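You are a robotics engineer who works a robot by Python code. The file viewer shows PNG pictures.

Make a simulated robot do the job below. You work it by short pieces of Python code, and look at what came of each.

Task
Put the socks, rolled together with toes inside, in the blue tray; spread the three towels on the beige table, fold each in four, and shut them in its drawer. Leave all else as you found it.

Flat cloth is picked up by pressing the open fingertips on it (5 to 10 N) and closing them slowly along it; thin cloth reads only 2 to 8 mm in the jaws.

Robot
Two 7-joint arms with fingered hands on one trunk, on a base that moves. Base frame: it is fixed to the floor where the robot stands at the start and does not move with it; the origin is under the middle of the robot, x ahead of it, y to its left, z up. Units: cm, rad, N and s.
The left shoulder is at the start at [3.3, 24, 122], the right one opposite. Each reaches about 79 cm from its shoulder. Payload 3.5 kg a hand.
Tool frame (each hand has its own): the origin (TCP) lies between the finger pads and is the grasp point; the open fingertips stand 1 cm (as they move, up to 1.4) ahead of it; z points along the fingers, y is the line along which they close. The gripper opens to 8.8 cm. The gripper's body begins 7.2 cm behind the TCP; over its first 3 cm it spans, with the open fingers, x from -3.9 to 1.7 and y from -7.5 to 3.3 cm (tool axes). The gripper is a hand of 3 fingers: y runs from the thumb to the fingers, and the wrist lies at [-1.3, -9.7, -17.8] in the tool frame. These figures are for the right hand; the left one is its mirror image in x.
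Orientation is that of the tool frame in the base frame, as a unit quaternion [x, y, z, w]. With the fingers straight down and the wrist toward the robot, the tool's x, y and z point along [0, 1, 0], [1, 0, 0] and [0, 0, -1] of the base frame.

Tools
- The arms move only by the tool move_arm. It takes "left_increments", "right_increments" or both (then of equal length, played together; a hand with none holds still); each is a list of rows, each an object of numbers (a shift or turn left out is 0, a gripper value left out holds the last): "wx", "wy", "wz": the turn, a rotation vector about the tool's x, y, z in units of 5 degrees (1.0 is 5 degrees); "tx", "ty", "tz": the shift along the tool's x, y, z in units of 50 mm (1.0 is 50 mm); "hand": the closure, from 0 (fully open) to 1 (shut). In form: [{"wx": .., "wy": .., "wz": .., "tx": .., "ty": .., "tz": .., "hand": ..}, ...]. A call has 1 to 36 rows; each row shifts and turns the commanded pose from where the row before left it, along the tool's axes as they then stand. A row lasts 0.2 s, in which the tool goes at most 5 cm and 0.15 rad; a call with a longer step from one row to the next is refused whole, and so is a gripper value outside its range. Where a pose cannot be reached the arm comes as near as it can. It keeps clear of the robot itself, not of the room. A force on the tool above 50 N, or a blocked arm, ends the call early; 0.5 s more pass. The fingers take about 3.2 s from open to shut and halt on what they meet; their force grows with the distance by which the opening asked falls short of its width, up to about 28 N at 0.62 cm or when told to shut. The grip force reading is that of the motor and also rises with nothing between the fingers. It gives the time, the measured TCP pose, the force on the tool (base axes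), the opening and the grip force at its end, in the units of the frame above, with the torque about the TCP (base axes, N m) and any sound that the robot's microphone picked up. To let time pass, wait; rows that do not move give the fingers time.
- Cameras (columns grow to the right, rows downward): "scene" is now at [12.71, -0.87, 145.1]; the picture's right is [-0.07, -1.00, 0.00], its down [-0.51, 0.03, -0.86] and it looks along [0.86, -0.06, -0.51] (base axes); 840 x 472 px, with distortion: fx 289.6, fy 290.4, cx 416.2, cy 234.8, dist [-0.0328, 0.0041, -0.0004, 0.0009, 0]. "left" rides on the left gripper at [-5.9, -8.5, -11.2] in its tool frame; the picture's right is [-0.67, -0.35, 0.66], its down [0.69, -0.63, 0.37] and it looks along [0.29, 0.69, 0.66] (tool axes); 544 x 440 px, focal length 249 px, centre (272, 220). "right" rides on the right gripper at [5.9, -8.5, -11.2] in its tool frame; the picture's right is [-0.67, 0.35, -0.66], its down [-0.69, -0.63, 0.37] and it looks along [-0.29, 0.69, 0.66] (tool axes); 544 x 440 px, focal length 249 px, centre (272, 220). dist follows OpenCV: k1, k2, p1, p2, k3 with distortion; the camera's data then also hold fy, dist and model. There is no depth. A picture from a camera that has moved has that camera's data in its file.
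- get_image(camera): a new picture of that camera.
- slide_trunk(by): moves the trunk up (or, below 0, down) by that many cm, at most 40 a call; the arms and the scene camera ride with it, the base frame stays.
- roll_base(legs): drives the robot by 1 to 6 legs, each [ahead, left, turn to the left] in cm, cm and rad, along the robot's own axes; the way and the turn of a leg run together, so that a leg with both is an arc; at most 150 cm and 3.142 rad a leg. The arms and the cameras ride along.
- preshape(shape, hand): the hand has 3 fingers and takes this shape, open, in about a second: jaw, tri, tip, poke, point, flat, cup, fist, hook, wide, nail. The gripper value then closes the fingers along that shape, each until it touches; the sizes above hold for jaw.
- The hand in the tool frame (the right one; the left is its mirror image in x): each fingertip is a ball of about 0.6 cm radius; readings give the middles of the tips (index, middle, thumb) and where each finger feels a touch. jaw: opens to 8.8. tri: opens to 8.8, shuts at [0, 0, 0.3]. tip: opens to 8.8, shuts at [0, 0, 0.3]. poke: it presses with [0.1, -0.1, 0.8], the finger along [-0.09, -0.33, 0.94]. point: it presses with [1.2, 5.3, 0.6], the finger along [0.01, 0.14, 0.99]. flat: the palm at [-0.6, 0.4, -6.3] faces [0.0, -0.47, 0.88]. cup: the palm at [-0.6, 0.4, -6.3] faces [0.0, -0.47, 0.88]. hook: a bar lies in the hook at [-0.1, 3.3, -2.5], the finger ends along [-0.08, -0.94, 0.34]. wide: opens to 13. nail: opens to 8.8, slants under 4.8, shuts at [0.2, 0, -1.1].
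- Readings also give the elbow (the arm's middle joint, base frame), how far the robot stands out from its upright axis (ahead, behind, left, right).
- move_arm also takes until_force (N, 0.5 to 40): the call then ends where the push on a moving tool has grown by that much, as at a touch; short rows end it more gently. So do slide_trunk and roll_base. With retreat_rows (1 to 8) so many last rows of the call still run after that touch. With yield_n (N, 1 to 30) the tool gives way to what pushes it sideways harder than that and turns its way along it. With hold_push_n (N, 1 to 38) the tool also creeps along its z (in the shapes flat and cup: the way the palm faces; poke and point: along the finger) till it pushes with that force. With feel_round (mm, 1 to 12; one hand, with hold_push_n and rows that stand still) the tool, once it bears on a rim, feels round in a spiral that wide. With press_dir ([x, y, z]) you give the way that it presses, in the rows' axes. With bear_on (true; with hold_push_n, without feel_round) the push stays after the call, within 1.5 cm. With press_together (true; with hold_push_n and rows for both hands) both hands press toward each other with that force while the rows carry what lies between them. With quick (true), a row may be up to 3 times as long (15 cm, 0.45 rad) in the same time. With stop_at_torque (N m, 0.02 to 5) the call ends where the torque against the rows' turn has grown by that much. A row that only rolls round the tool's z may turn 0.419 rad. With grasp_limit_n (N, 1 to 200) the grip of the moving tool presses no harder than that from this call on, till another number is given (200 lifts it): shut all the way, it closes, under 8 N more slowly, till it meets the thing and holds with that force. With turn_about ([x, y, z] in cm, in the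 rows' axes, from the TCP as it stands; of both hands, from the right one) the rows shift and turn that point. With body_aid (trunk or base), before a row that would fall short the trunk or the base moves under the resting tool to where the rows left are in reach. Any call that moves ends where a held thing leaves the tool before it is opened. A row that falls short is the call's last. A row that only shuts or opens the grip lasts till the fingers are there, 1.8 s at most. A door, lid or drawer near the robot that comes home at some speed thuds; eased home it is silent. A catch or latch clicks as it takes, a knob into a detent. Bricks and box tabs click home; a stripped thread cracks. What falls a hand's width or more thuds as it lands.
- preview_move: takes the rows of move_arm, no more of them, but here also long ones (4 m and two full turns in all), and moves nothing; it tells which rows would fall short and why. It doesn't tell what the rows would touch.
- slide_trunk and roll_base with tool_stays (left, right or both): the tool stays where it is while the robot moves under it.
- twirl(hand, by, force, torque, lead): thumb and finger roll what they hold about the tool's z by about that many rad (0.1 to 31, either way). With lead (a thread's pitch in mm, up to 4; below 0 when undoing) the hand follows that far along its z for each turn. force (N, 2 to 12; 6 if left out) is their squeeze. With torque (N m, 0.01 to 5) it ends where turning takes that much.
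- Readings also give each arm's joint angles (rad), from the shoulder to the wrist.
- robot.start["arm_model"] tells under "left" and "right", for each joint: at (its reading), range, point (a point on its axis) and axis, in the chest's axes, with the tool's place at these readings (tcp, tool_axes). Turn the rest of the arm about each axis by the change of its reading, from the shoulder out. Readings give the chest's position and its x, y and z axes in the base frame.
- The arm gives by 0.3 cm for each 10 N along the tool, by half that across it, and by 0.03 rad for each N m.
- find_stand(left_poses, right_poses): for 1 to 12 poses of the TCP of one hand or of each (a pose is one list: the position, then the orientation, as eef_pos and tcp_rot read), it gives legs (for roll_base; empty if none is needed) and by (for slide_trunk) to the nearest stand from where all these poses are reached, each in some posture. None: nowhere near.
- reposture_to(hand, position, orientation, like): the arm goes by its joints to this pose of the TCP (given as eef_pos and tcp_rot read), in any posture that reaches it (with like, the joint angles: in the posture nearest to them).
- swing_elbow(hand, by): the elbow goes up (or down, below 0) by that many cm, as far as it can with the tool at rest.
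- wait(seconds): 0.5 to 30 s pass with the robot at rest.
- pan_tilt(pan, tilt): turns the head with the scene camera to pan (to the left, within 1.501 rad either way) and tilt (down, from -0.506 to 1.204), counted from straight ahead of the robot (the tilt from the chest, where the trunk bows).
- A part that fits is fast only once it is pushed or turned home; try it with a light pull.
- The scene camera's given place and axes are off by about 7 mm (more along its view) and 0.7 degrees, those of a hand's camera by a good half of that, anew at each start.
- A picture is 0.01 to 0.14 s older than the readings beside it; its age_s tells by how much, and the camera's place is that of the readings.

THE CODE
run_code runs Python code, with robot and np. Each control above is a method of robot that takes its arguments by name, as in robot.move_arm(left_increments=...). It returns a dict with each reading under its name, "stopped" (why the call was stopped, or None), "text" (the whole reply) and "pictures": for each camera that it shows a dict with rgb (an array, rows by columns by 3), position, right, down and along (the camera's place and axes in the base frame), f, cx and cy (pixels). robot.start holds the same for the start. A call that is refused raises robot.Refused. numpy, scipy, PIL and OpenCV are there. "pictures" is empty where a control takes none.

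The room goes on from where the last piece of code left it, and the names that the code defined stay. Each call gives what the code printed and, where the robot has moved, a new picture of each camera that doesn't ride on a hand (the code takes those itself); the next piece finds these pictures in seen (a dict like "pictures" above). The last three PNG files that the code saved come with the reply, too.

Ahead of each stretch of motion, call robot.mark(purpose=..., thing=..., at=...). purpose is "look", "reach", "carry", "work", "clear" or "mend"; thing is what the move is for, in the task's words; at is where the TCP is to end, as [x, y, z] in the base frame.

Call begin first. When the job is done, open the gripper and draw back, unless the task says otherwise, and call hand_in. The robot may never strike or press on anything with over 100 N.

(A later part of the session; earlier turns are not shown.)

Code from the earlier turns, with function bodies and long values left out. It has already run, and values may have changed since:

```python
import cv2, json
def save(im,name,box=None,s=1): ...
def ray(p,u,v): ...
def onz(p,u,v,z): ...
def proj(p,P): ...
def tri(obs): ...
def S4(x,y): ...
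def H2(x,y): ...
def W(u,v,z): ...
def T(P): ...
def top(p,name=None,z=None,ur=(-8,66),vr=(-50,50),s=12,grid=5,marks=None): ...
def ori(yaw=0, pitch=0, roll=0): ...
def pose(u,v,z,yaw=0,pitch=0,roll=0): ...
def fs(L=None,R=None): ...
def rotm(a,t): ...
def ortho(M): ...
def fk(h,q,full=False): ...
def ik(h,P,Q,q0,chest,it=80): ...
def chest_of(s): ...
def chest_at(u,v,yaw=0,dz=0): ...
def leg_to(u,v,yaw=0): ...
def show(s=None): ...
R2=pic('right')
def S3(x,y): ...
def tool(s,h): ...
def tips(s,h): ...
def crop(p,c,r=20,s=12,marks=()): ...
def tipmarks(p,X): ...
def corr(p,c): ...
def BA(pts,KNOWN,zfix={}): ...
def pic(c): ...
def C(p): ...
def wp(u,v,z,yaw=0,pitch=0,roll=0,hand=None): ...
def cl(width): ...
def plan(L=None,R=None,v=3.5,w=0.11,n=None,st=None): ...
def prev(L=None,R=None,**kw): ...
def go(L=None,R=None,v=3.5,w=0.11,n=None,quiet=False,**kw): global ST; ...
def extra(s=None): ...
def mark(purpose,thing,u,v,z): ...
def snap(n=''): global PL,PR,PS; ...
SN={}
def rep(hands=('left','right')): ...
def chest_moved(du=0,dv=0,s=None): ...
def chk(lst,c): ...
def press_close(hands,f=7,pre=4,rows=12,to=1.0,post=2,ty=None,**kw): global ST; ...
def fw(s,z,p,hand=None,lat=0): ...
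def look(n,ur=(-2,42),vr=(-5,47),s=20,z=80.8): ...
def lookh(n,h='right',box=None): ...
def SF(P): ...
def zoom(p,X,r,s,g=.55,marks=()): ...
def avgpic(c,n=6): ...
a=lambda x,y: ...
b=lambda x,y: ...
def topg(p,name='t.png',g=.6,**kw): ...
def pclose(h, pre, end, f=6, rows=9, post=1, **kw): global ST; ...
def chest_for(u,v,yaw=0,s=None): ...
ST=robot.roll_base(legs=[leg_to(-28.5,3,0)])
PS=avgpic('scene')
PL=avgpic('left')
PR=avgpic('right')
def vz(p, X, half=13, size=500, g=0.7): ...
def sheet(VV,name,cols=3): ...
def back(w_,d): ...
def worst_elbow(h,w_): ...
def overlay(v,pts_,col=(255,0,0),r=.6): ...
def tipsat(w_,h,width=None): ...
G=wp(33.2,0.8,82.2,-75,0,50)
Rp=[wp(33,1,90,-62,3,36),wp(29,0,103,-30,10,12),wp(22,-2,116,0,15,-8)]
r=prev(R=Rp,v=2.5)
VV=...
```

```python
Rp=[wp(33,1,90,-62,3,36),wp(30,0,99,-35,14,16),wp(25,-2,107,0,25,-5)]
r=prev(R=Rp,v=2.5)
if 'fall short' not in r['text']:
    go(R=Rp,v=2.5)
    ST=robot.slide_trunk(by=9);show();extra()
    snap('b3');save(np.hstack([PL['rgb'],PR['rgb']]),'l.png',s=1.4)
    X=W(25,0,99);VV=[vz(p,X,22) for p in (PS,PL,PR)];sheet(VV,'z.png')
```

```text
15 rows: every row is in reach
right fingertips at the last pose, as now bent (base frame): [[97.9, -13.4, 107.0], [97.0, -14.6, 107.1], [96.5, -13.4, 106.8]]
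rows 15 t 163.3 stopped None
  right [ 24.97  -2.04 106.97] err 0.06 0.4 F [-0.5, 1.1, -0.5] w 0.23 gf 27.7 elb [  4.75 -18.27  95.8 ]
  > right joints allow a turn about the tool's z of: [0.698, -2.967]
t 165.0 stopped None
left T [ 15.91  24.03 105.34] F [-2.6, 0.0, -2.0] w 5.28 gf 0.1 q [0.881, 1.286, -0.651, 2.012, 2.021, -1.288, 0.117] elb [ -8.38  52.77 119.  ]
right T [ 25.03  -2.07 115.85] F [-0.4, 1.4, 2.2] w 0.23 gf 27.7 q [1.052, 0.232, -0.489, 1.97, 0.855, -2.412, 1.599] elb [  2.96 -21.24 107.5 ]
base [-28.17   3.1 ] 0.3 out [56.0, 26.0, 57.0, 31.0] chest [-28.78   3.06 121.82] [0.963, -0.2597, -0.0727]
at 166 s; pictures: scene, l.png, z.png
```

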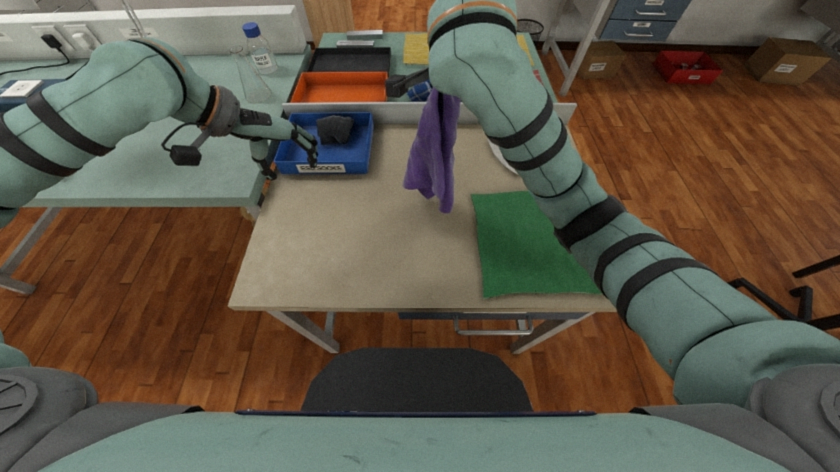

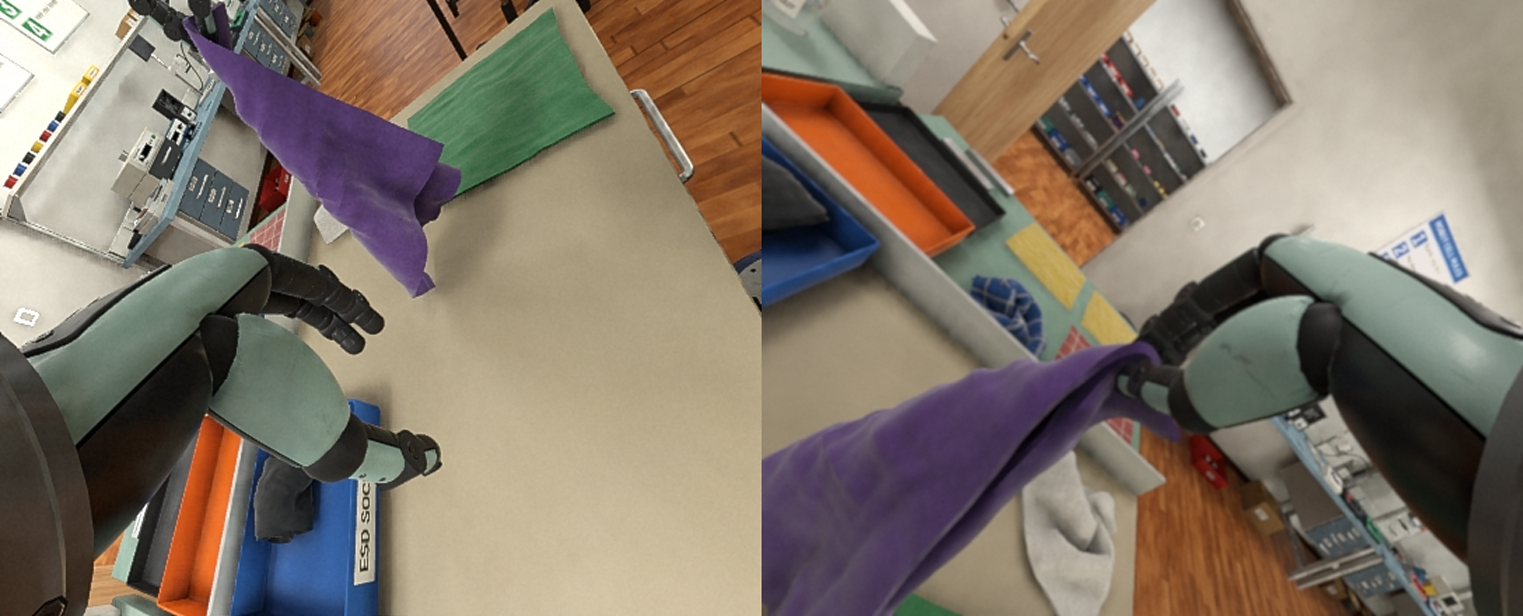

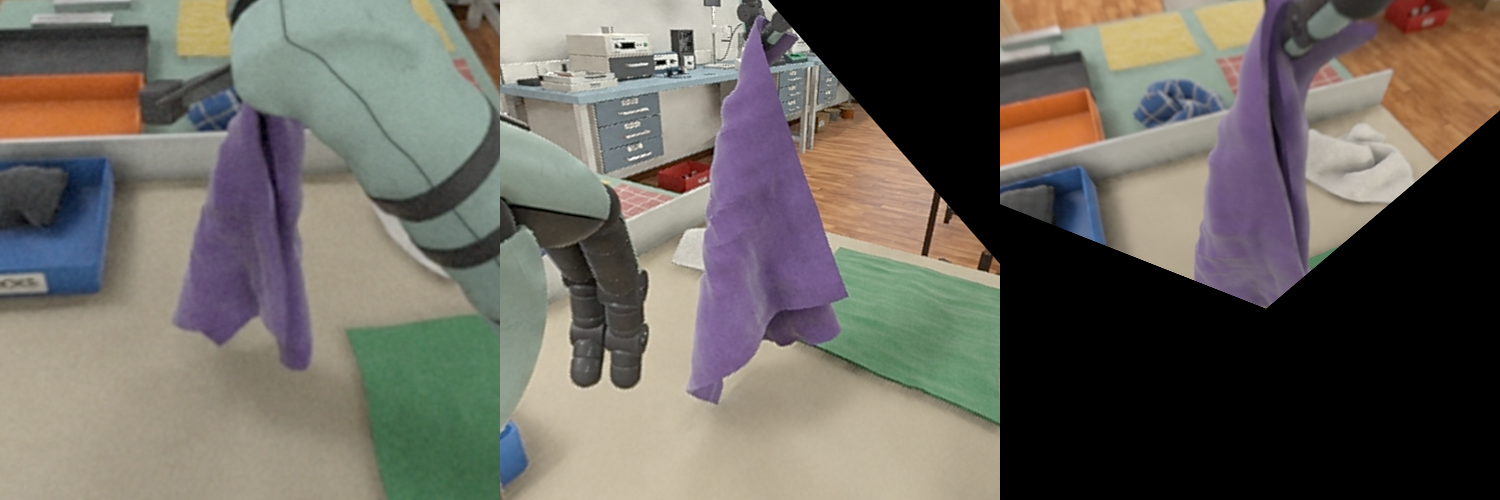

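```python
PS=avgpic('scene');PL=avgpic('left');PR=avgpic('right',3)
X=W(23,0,95);VV=[vz(p,X,16,750,.8) for p in (PS,PL)]
def epi(v,src,x,y,ts):
    r_=ray(src,x,y)
    for t in ts:
        c=proj(v,src['position']+r_*t)[0];cv2.circle(v['rgb'],(int(c[0]),int(c[1])),2,(255,0,0),-1)
epi(VV[0],PL,444/1.4,144/1.4,np.arange(25,50,1.))
sheet(VV,'z.png',2)
```

```text
at 170 s; pictures: z.png
```

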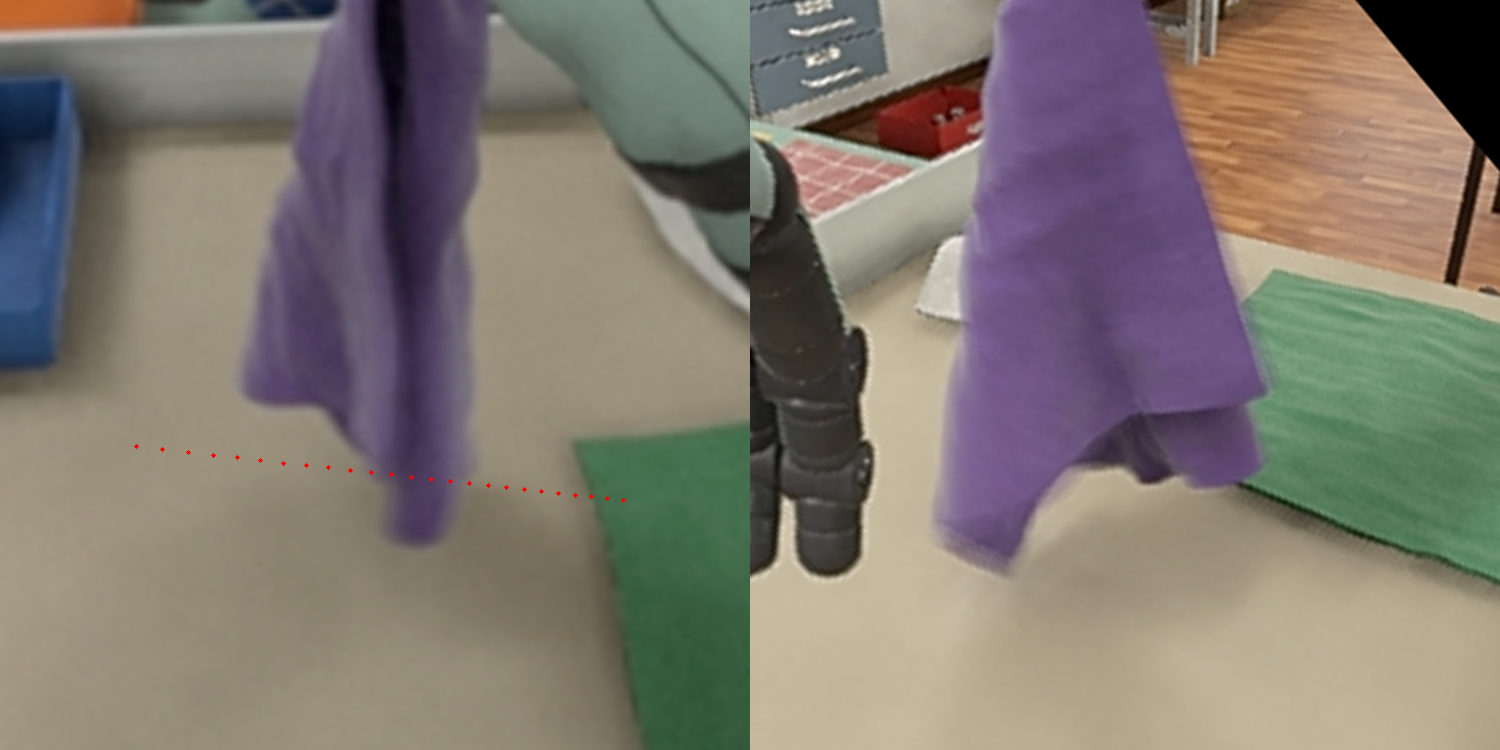

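```python
ST=robot.wait(seconds=3)
PS=avgpic('scene',3);PL=pic('left');PR=pic('right');PL2=pic('left')
print(np.abs(PL['rgb'].astype(int)-PL2['rgb']).mean())
X=W(23,0,95);VV=[vz(p,X,16,750,.8) for p in (PS,PL)]
sheet(VV,'z.png',2);save(np.hstack([PL['rgb'],PR['rgb']]),'l.png',s=1.4)
```

```text
13.276345254010694
at 175 s; pictures: scene, z.png, l.png
```

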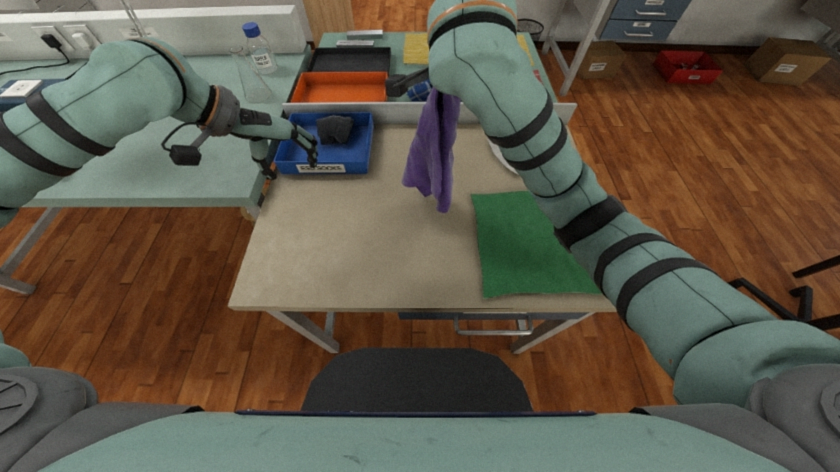

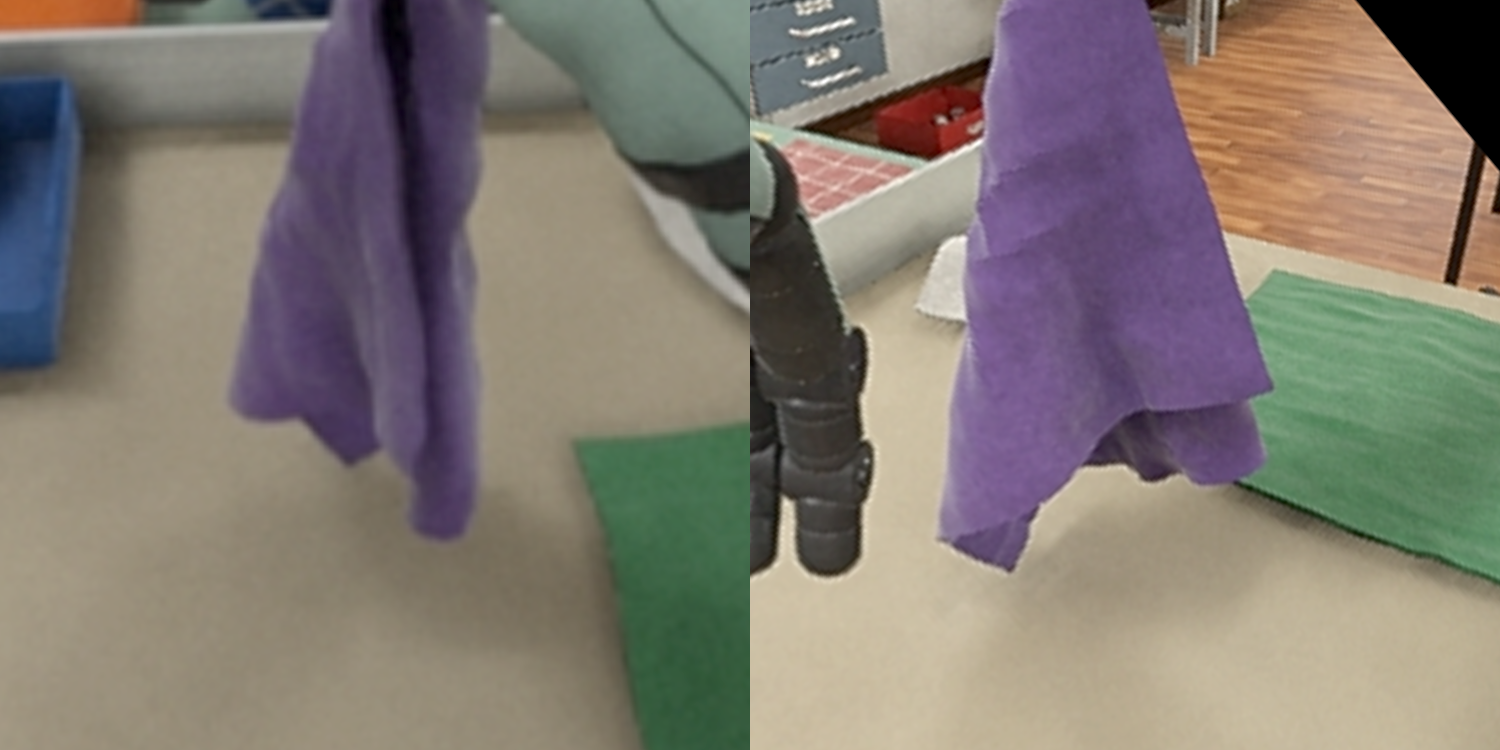

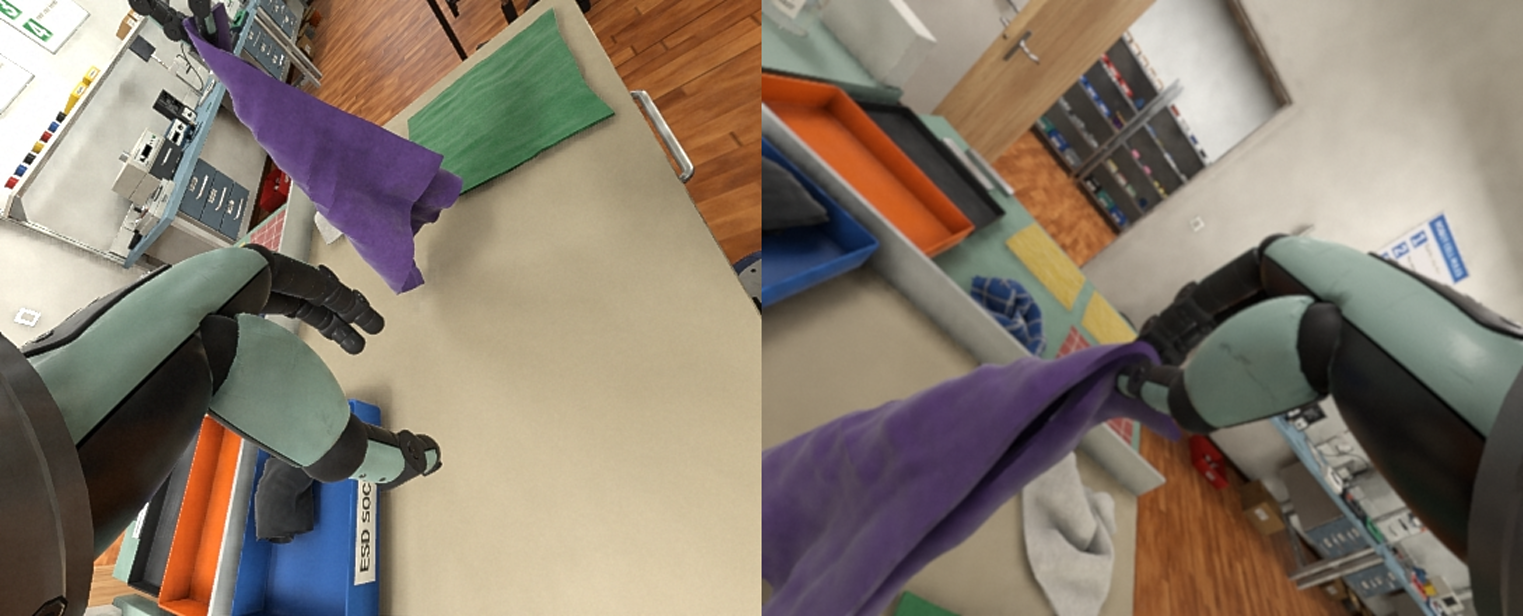

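```python
for n_,o in dict(B=[(VV[0],410,478),(VV[1],523,390)],low=[(VV[0],350,465),(VV[1],260,571)],D=[(VV[0],445,540),(VV[1],510,475)],fold=[(VV[0],232,408),(VV[1],190,540)]).items():
    X,e=tri(o);print(n_,T(X),e,round(np.linalg.norm(X-ST['right_eef_pos']),1))
print(ori(90,0,-75))
Rp=[wp(28,8,114,-35,22,-5)]
Lp=[wp(8,22,98,20,0,-50)]
prev(R=Rp);
G=wp(21,12,92,55,0,-75);print(worst_elbow('left',back(G,8)),worst_elbow('left',G))
prev([wp(10,28,104,-5,0,-35),back(G,9),G],[Rp[0]]*3);
```

```text
B [16.7  -0.97 95.79] [array([-0.1,  0.6]), array([-0.3, -0.5])] 21.9
low [29.51  0.84 80.76] [array([ 0.1, -1.2]), array([0.7, 1. ])] 35.6
D [17.55 -2.62 90.02] [array([-0.6,  3.7]), array([-2.1, -2.9])] 27.0
fold [28.31  6.56 87.83] [array([ 0.3, -9.1]), array([6.2, 7.9])] 29.6
[[-0.25  0.26  0.93]
 [ 0.07  0.97 -0.25]
 [-0.97  0.   -0.26]]
6 rows: every row is in reach
right fingertips at the last pose, as now bent (base frame): [[103.4, -5.2, 114.0], [102.2, -5.5, 114.0], [102.4, -4.3, 113.7]]
('wrist', array([-5.25, 18.54, 97.42]), 'd', np.float64(32.2), 'low elbow', array([-32.26,  30.74,  92.76])) ('wrist', array([ 1.08, 14.11, 95.35]), 'd', np.float64(39.1), 'low elbow', array([-25.41,  27.69,  91.59]))
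26 rows: every row is in reach
left fingertips at the last pose, as now bent (base frame): [[99.7, 2.5, 92.5], [99.5, 2.7, 91.0], [94.4, -1.6, 91.8]]
right fingertips at the last pose, as now bent (base frame): [[103.4, -5.2, 114.0], [102.2, -5.5, 114.0], [102.4, -4.3, 113.7]]
at 175 s; pictures: scene
```

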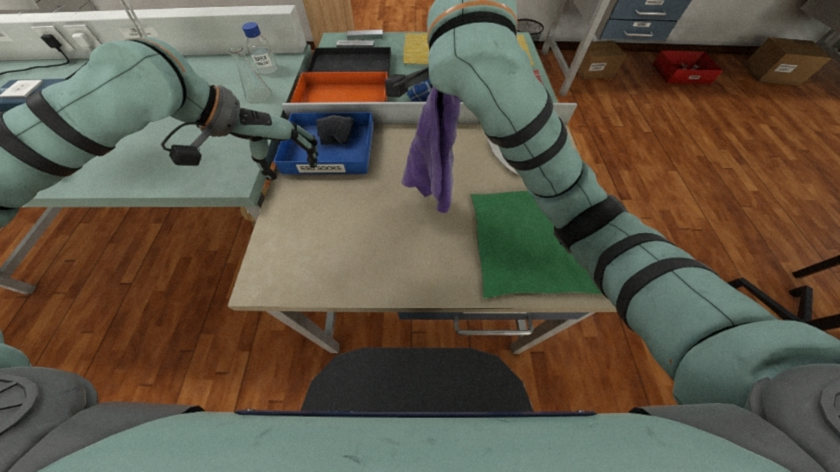

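```python
G=wp(22.8,13,95,55,0,-75,hand=cl(3))
Lp=[wp(12,27,104,-25,0,-25),wp(11,25,101,20,0,-55),back(G,10)]
Rp=[wp(26,2,116.5,-13,24,-5),wp(27.6,7,116.3,-31,22,-5),wp(28,8,113.8,-35,22,-5)]
r=prev(Lp,Rp)
if 'fall short' not in r['text']:
    mark('reach','purple towel',22.8,13,95)
    go(Lp,Rp);ST=robot.wait(seconds=1.5)
    PS=avgpic('scene',3);PL=pic('left');PR=pic('right')
    X=W(23,12,94);VV=[vz(p,X,12,750,.8) for p in (PS,PL)]
    sheet(VV,'z.png',2);save(np.hstack([PL['rgb'],PR['rgb']]),'l.png',s=1.4)
```

```text
22 rows: every row is in reach
left fingertips at the last pose, as now bent (base frame): [[95.5, 10.4, 98.1], [95.3, 10.6, 96.6], [90.1, 6.3, 97.4]]
right fingertips at the last pose, as now bent (base frame): [[103.4, -5.2, 113.8], [102.2, -5.5, 113.8], [102.4, -4.3, 113.5]]
rows 22 t 180.7 stopped None
  left [14.92 18.42 97.55] err 0.13 0.3 F [0.2, 1.4, 0.0] w 2.89 gf 0.1 elb [-29.79  32.37  92.2 ]
  right [ 27.95   7.96 113.79] err 0.06 0.6 F [0.0, 2.5, 0.0] w 0.19 gf 28.2 elb [  3.29  -7.16 116.4 ]
  > left joints allow a turn about the tool's z of: [4.712, -0.524]
  > right joints allow a turn about the tool's z of: [0.0, -2.618]
at 182 s; pictures: scene, z.png, l.png
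```

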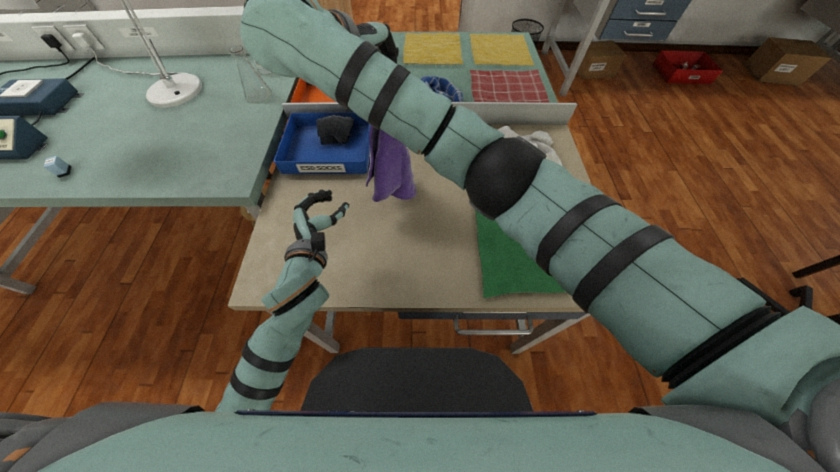

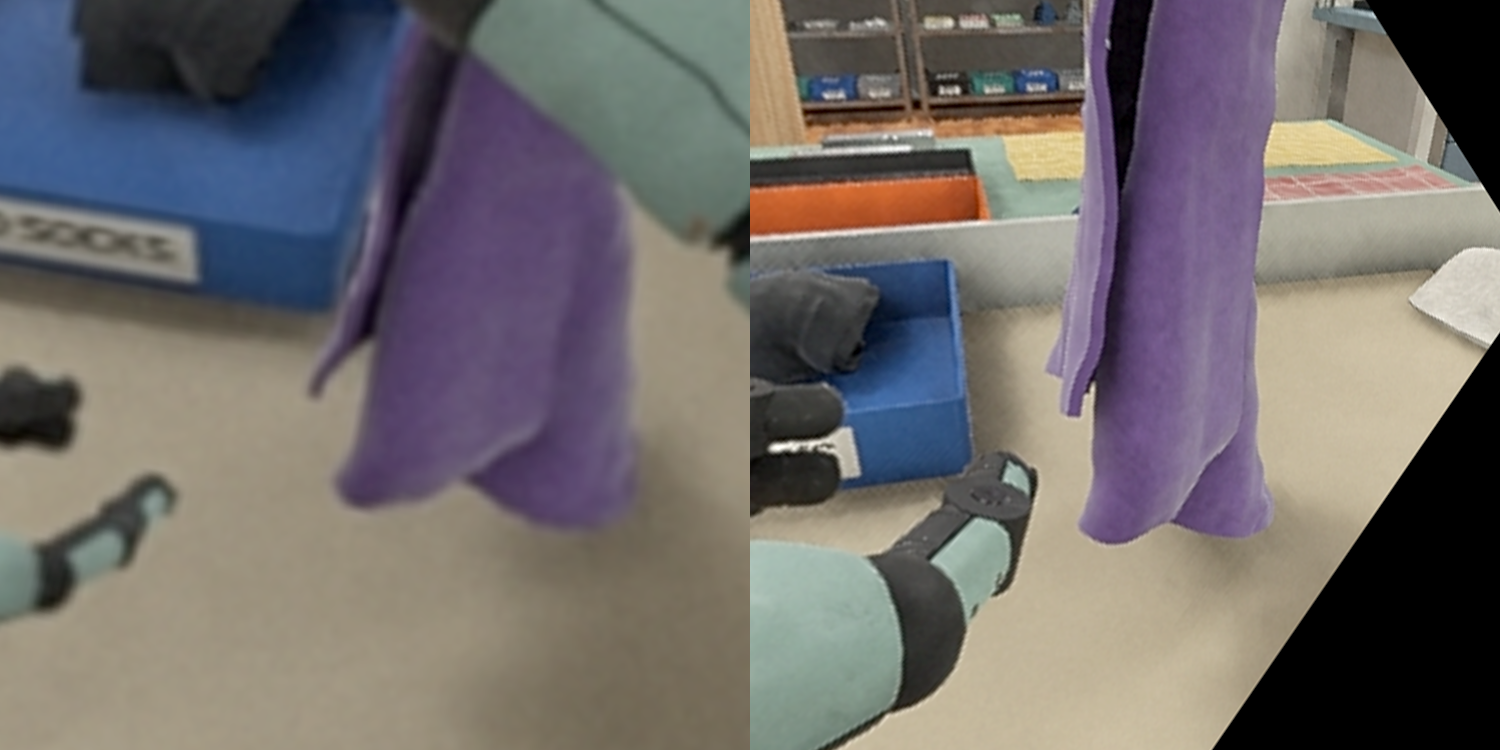

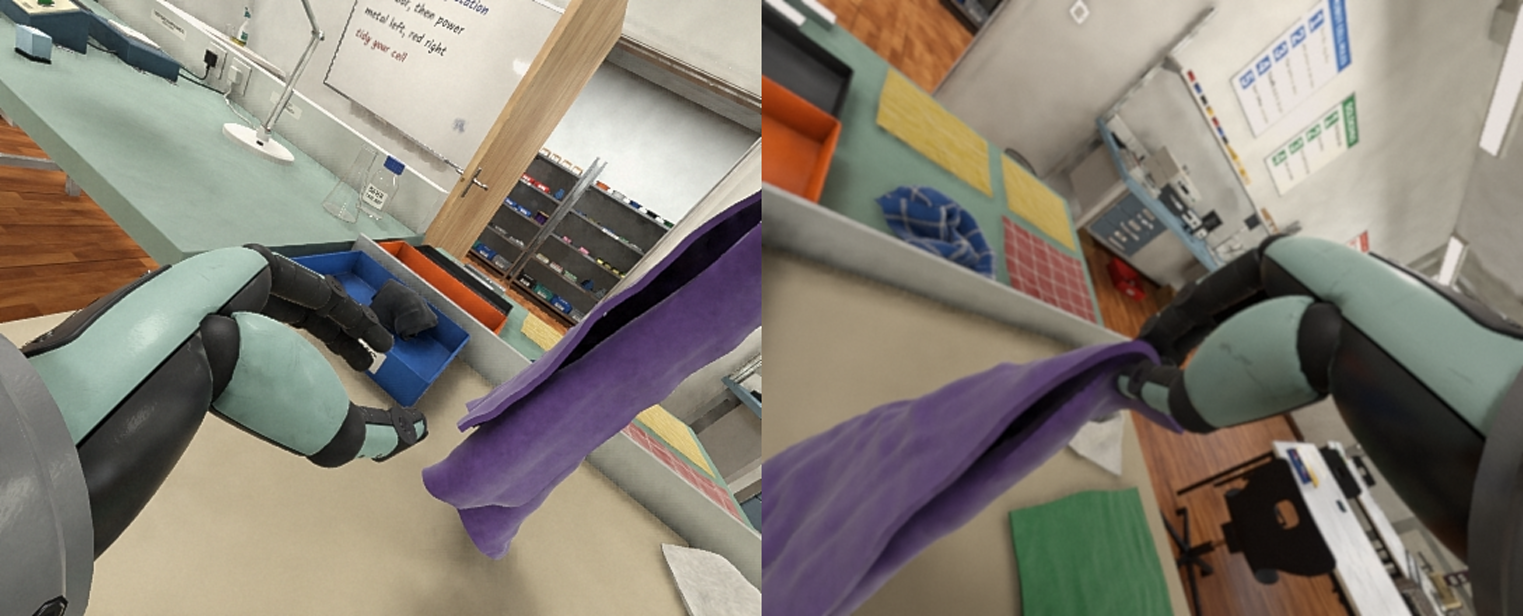

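```python
def curve3(pa,ca,pb,cb):
    # match each point of polyline ca (in view pa) to polyline cb (view pb) along the epipolar line
    cb=np.array(cb,float);tt=np.linspace(0,len(cb)-1,200);cbf=np.c_[np.interp(tt,range(len(cb)),cb[:,0]),np.interp(tt,range(len(cb)),cb[:,1])]
    out=[]
    for x,y in ca:
        best=min((tri([(pa,x,y),(pb,*q)]) for q in cbf),key=lambda r:np.abs(r[1]).sum());out.append(T(best[0]));print(T(best[0]),np.abs(best[1]).sum().round(1))
    return np.array(out)
X,e=tri([(VV[0],314,397),(VV[1],322,415)]);print('B',T(X),e)
print('edge');E=curve3(VV[1],[(335,375),(350,330),(354,260),(356,190)],VV[0],[(314,397),(335,345),(362,290),(383,210),(392,130),(415,40)])
print('fold');F=curve3(VV[1],[(333,520),(345,440),(350,370),(362,280)],VV[0],[(337,485),(357,450),(372,350),(395,240),(420,190)])
print(T(PL['position']))
```

```text
B [22.37 13.85 93.14] [array([0.3, 0.4]), array([-0.4, -0.3])]
edge
[22.07 13.44 94.7 ] 0.4
[21.79 13.01 96.31] 0.4
[23.79 12.45 97.63] 0.5
[24.83 12.15 99.46] 0.7
fold
[23.98 13.35 87.37] 0.0
[24.54 12.73 90.5 ] 0.2
[24.75 12.46 93.24] 0.4
[24.78 12.   96.52] 0.0
[  2.39  16.75 106.35]
at 182 s; pictures: none, as the robot has not moved
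```

```python
G=wp(24.0,14.0,94.9,72,0,-75,hand=cl(2.5))
Lp=[back(G,5),G]
r=prev(Lp,v=[2,1])
if 'fall short' not in r['text']:
    go(Lp,v=[2,1])
    PS=pic('scene');PL=pic('left')
    X=W(24,13,94.5);VV=[vz(p,X,7,750,.8) for p in (PS,PL)]
    sheet(VV,'z.png',2)
```

```text
9 rows: every row is in reach
left fingertips at the last pose, as now bent (base frame): [[101.8, 3.4, 95.3], [101.4, 3.7, 94.0], [99.3, -0.1, 94.8]]
rows 9 t 184.5 stopped None
  left [24.04 13.93 94.95] err 0.1 0.3 F [-3.0, 0.7, -0.9] w 2.43 gf 0.1 elb [-19.36  25.25  91.9 ]
  > left joints allow a turn about the tool's z of: [3.142, -0.175]
at 185 s; pictures: scene, z.png
```

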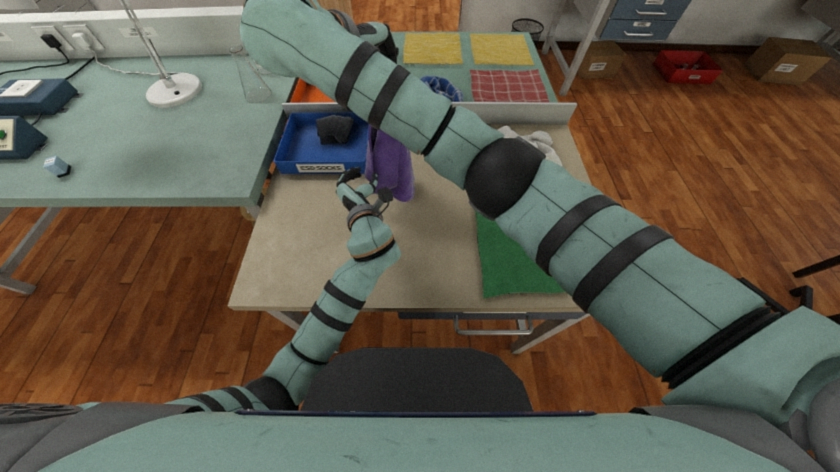

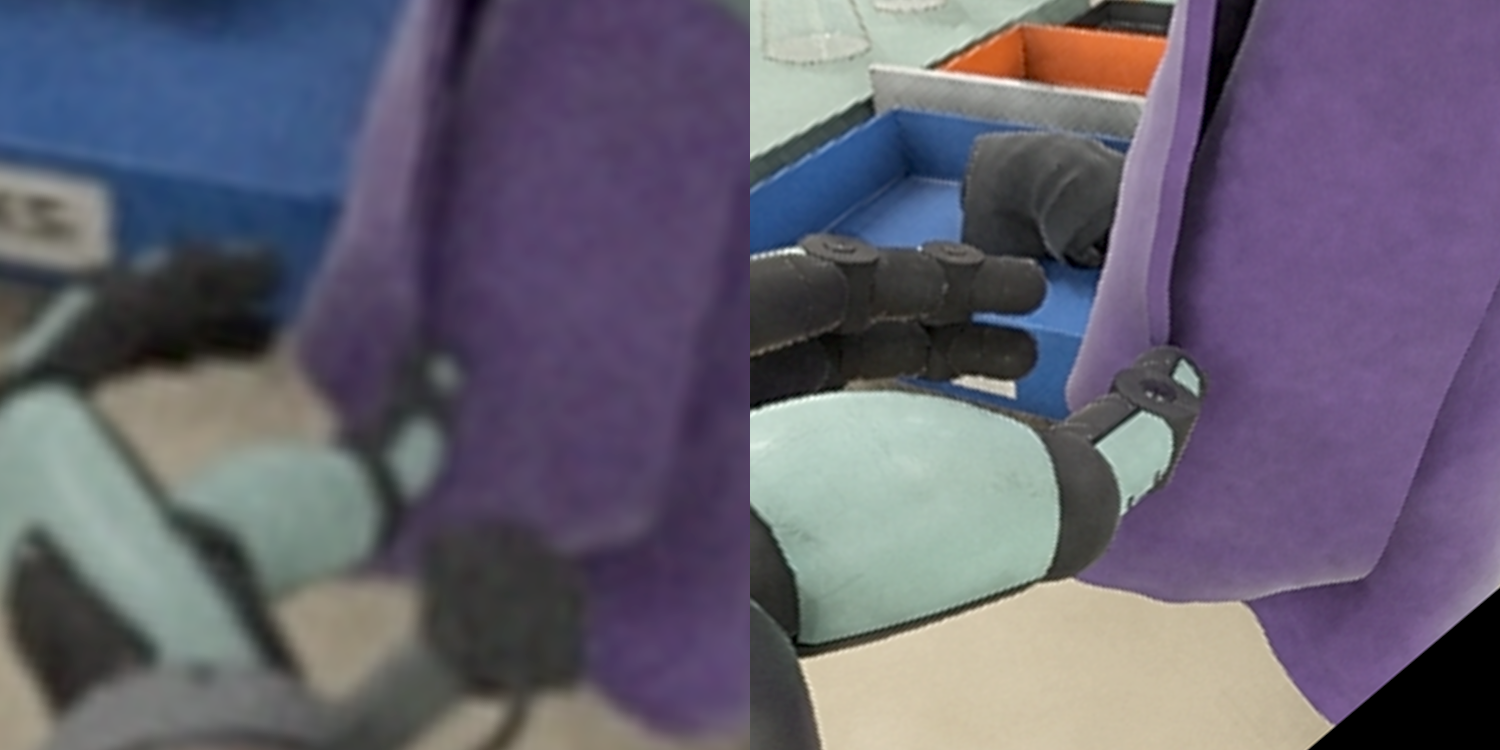

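```python
PS=avgpic('scene',4);PL=pic('left');PR=pic('right')
X=W(24,13,96);VV=[overlay(vz(p,X,8,750,.75),tips(ST,'left')) for p in (PS,PL)]
sheet(VV,'z.png',2);save(np.hstack([PL['rgb'],PR['rgb']]),'l.png',s=1.4)
print([T(x) for x in tips(ST,'left')],T(PL['position']),T(PS['position']),T(PR['position']))
```

```text
[array([25.11, 15.55, 95.28]), array([24.65, 15.57, 93.98]), array([23.78, 12.  , 94.83])] [ 12.52   8.78 103.78] [-18.43   2.79 141.14] [ 22.2   20.45 120.42]
at 187 s; pictures: z.png, l.png
```

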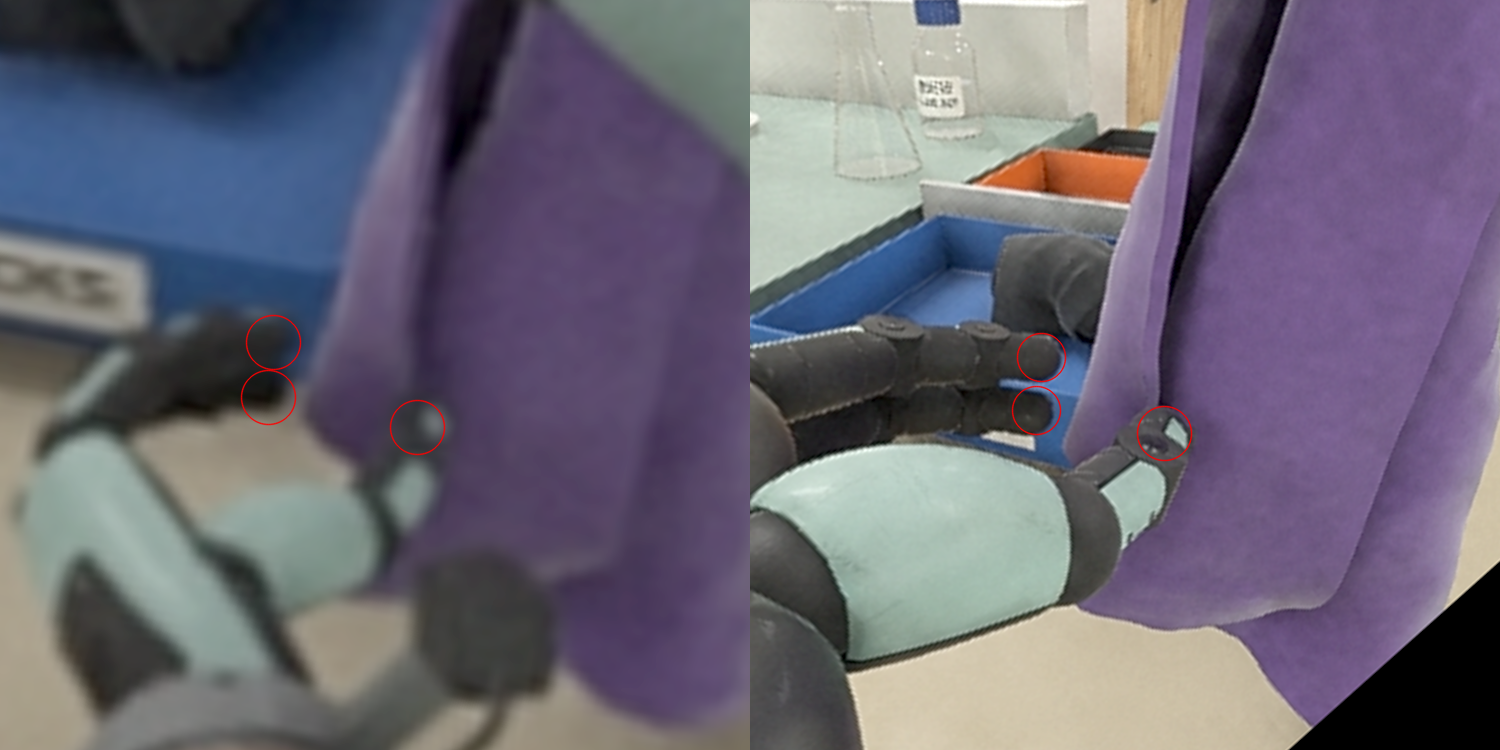

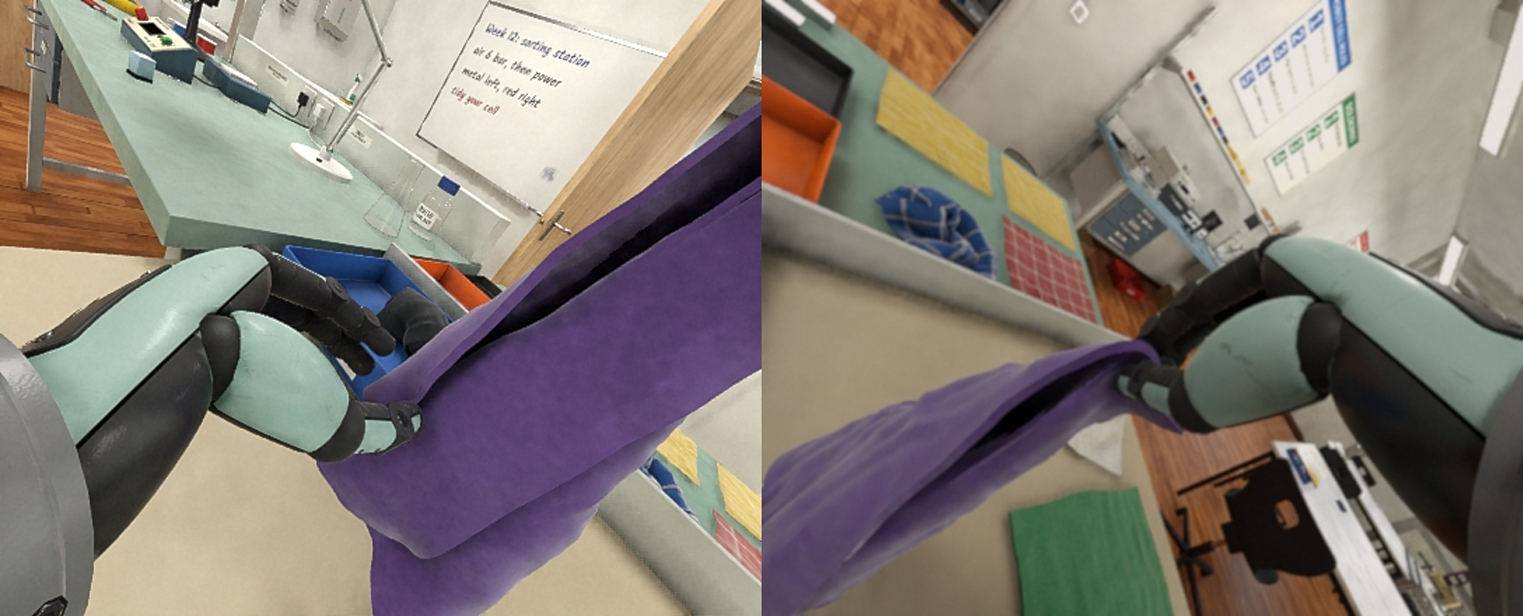

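```python
mark('mend','purple towel',20,13.8,95.3)
go([wp(21.5,14.4,95.3,72,0,-75),wp(19.5,13.6,95.3,76,0,-76,hand=cl(3.2))],v=1,quiet=True);ST=robot.wait(seconds=1)
PS=avgpic('scene',3);PL=pic('left')
X=W(23,13,95);VV=[overlay(vz(p,X,8,750,.75),tips(ST,'left')) for p in (PS,PL)]
sheet(VV,'z.png',2);print([T(x) for x in tips(ST,'left')],T(PL['position']))
```

```text
[array([20.53, 15.58, 95.69]), array([20.06, 15.71, 94.34]), array([19.17, 11.27, 95.14])] [  8.3    7.5  103.95]
at 190 s; pictures: scene, z.png
```

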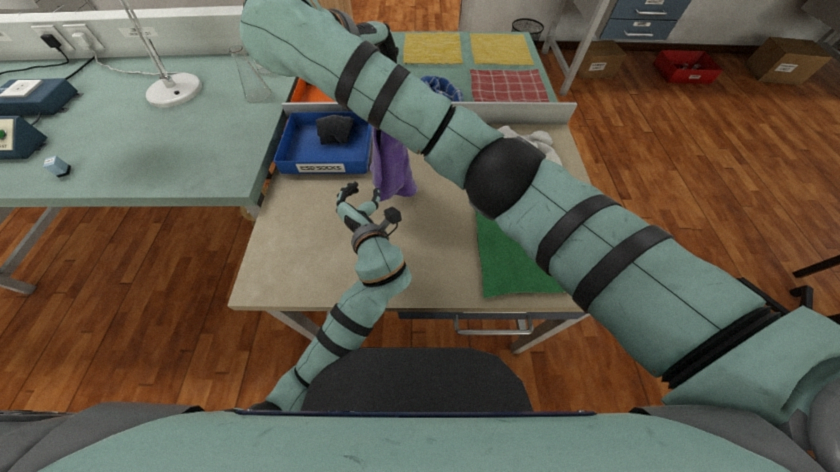

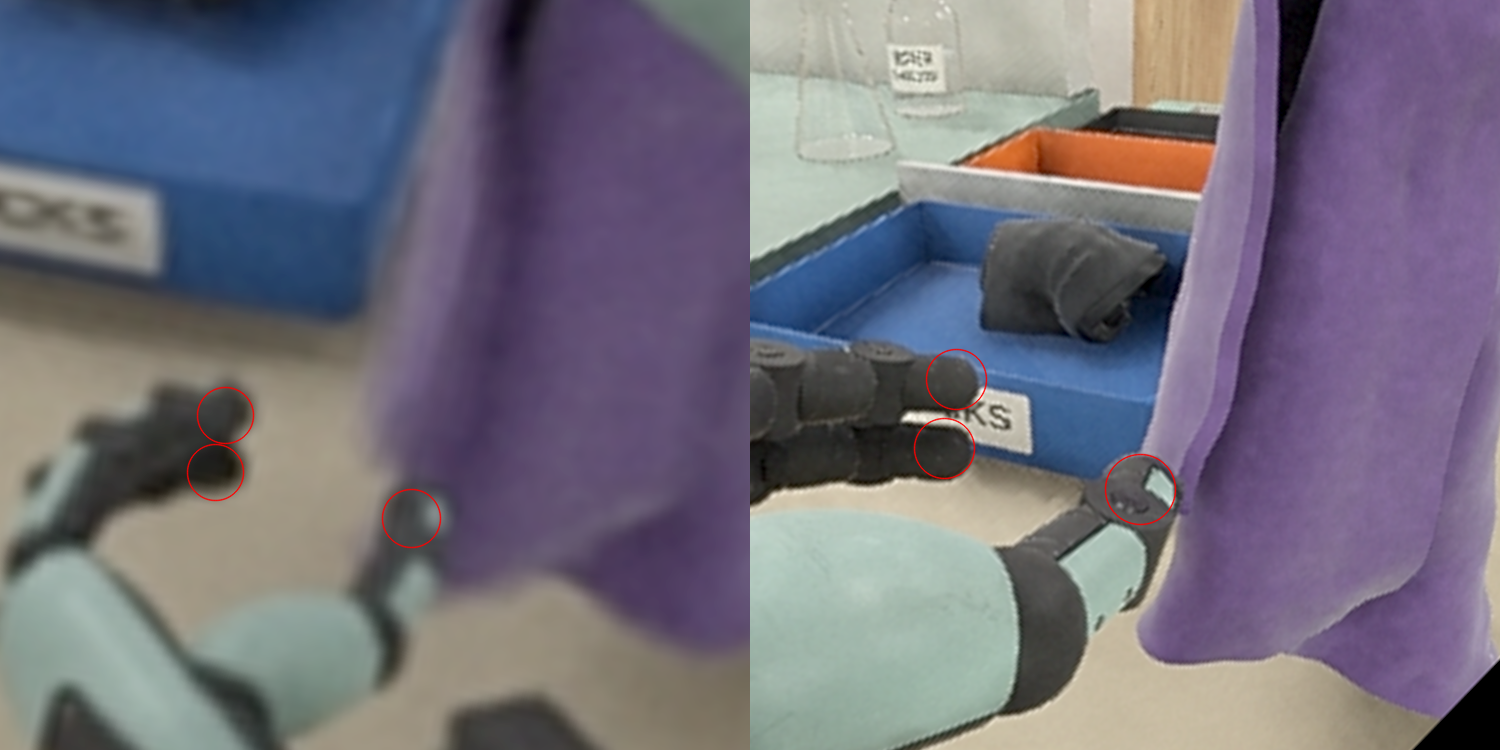

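```python
go([wp(19,13.2,98,74,0,-76)],[wp(28,8,110.8,-35,22,-5)],v=1,quiet=True);ST=robot.wait(seconds=1.5)
PS=avgpic('scene',3);PL=pic('left');PR=pic('right')
X=W(24,12,96);VV=[overlay(vz(p,X,9,750,.75),tips(ST,'left')) for p in (PS,PL)]
sheet(VV,'z.png',2);print([T(x) for x in tips(ST,'left')],T(PL['position']));save(np.hstack([PL['rgb'],PR['rgb']]),'l.png',s=1.4)
```

```text
[array([20.13, 15.26, 98.38]), array([19.67, 15.39, 97.04]), array([18.64, 10.99, 97.87])] [  7.62   7.64 106.69]
at 195 s; pictures: scene, z.png, l.png
```

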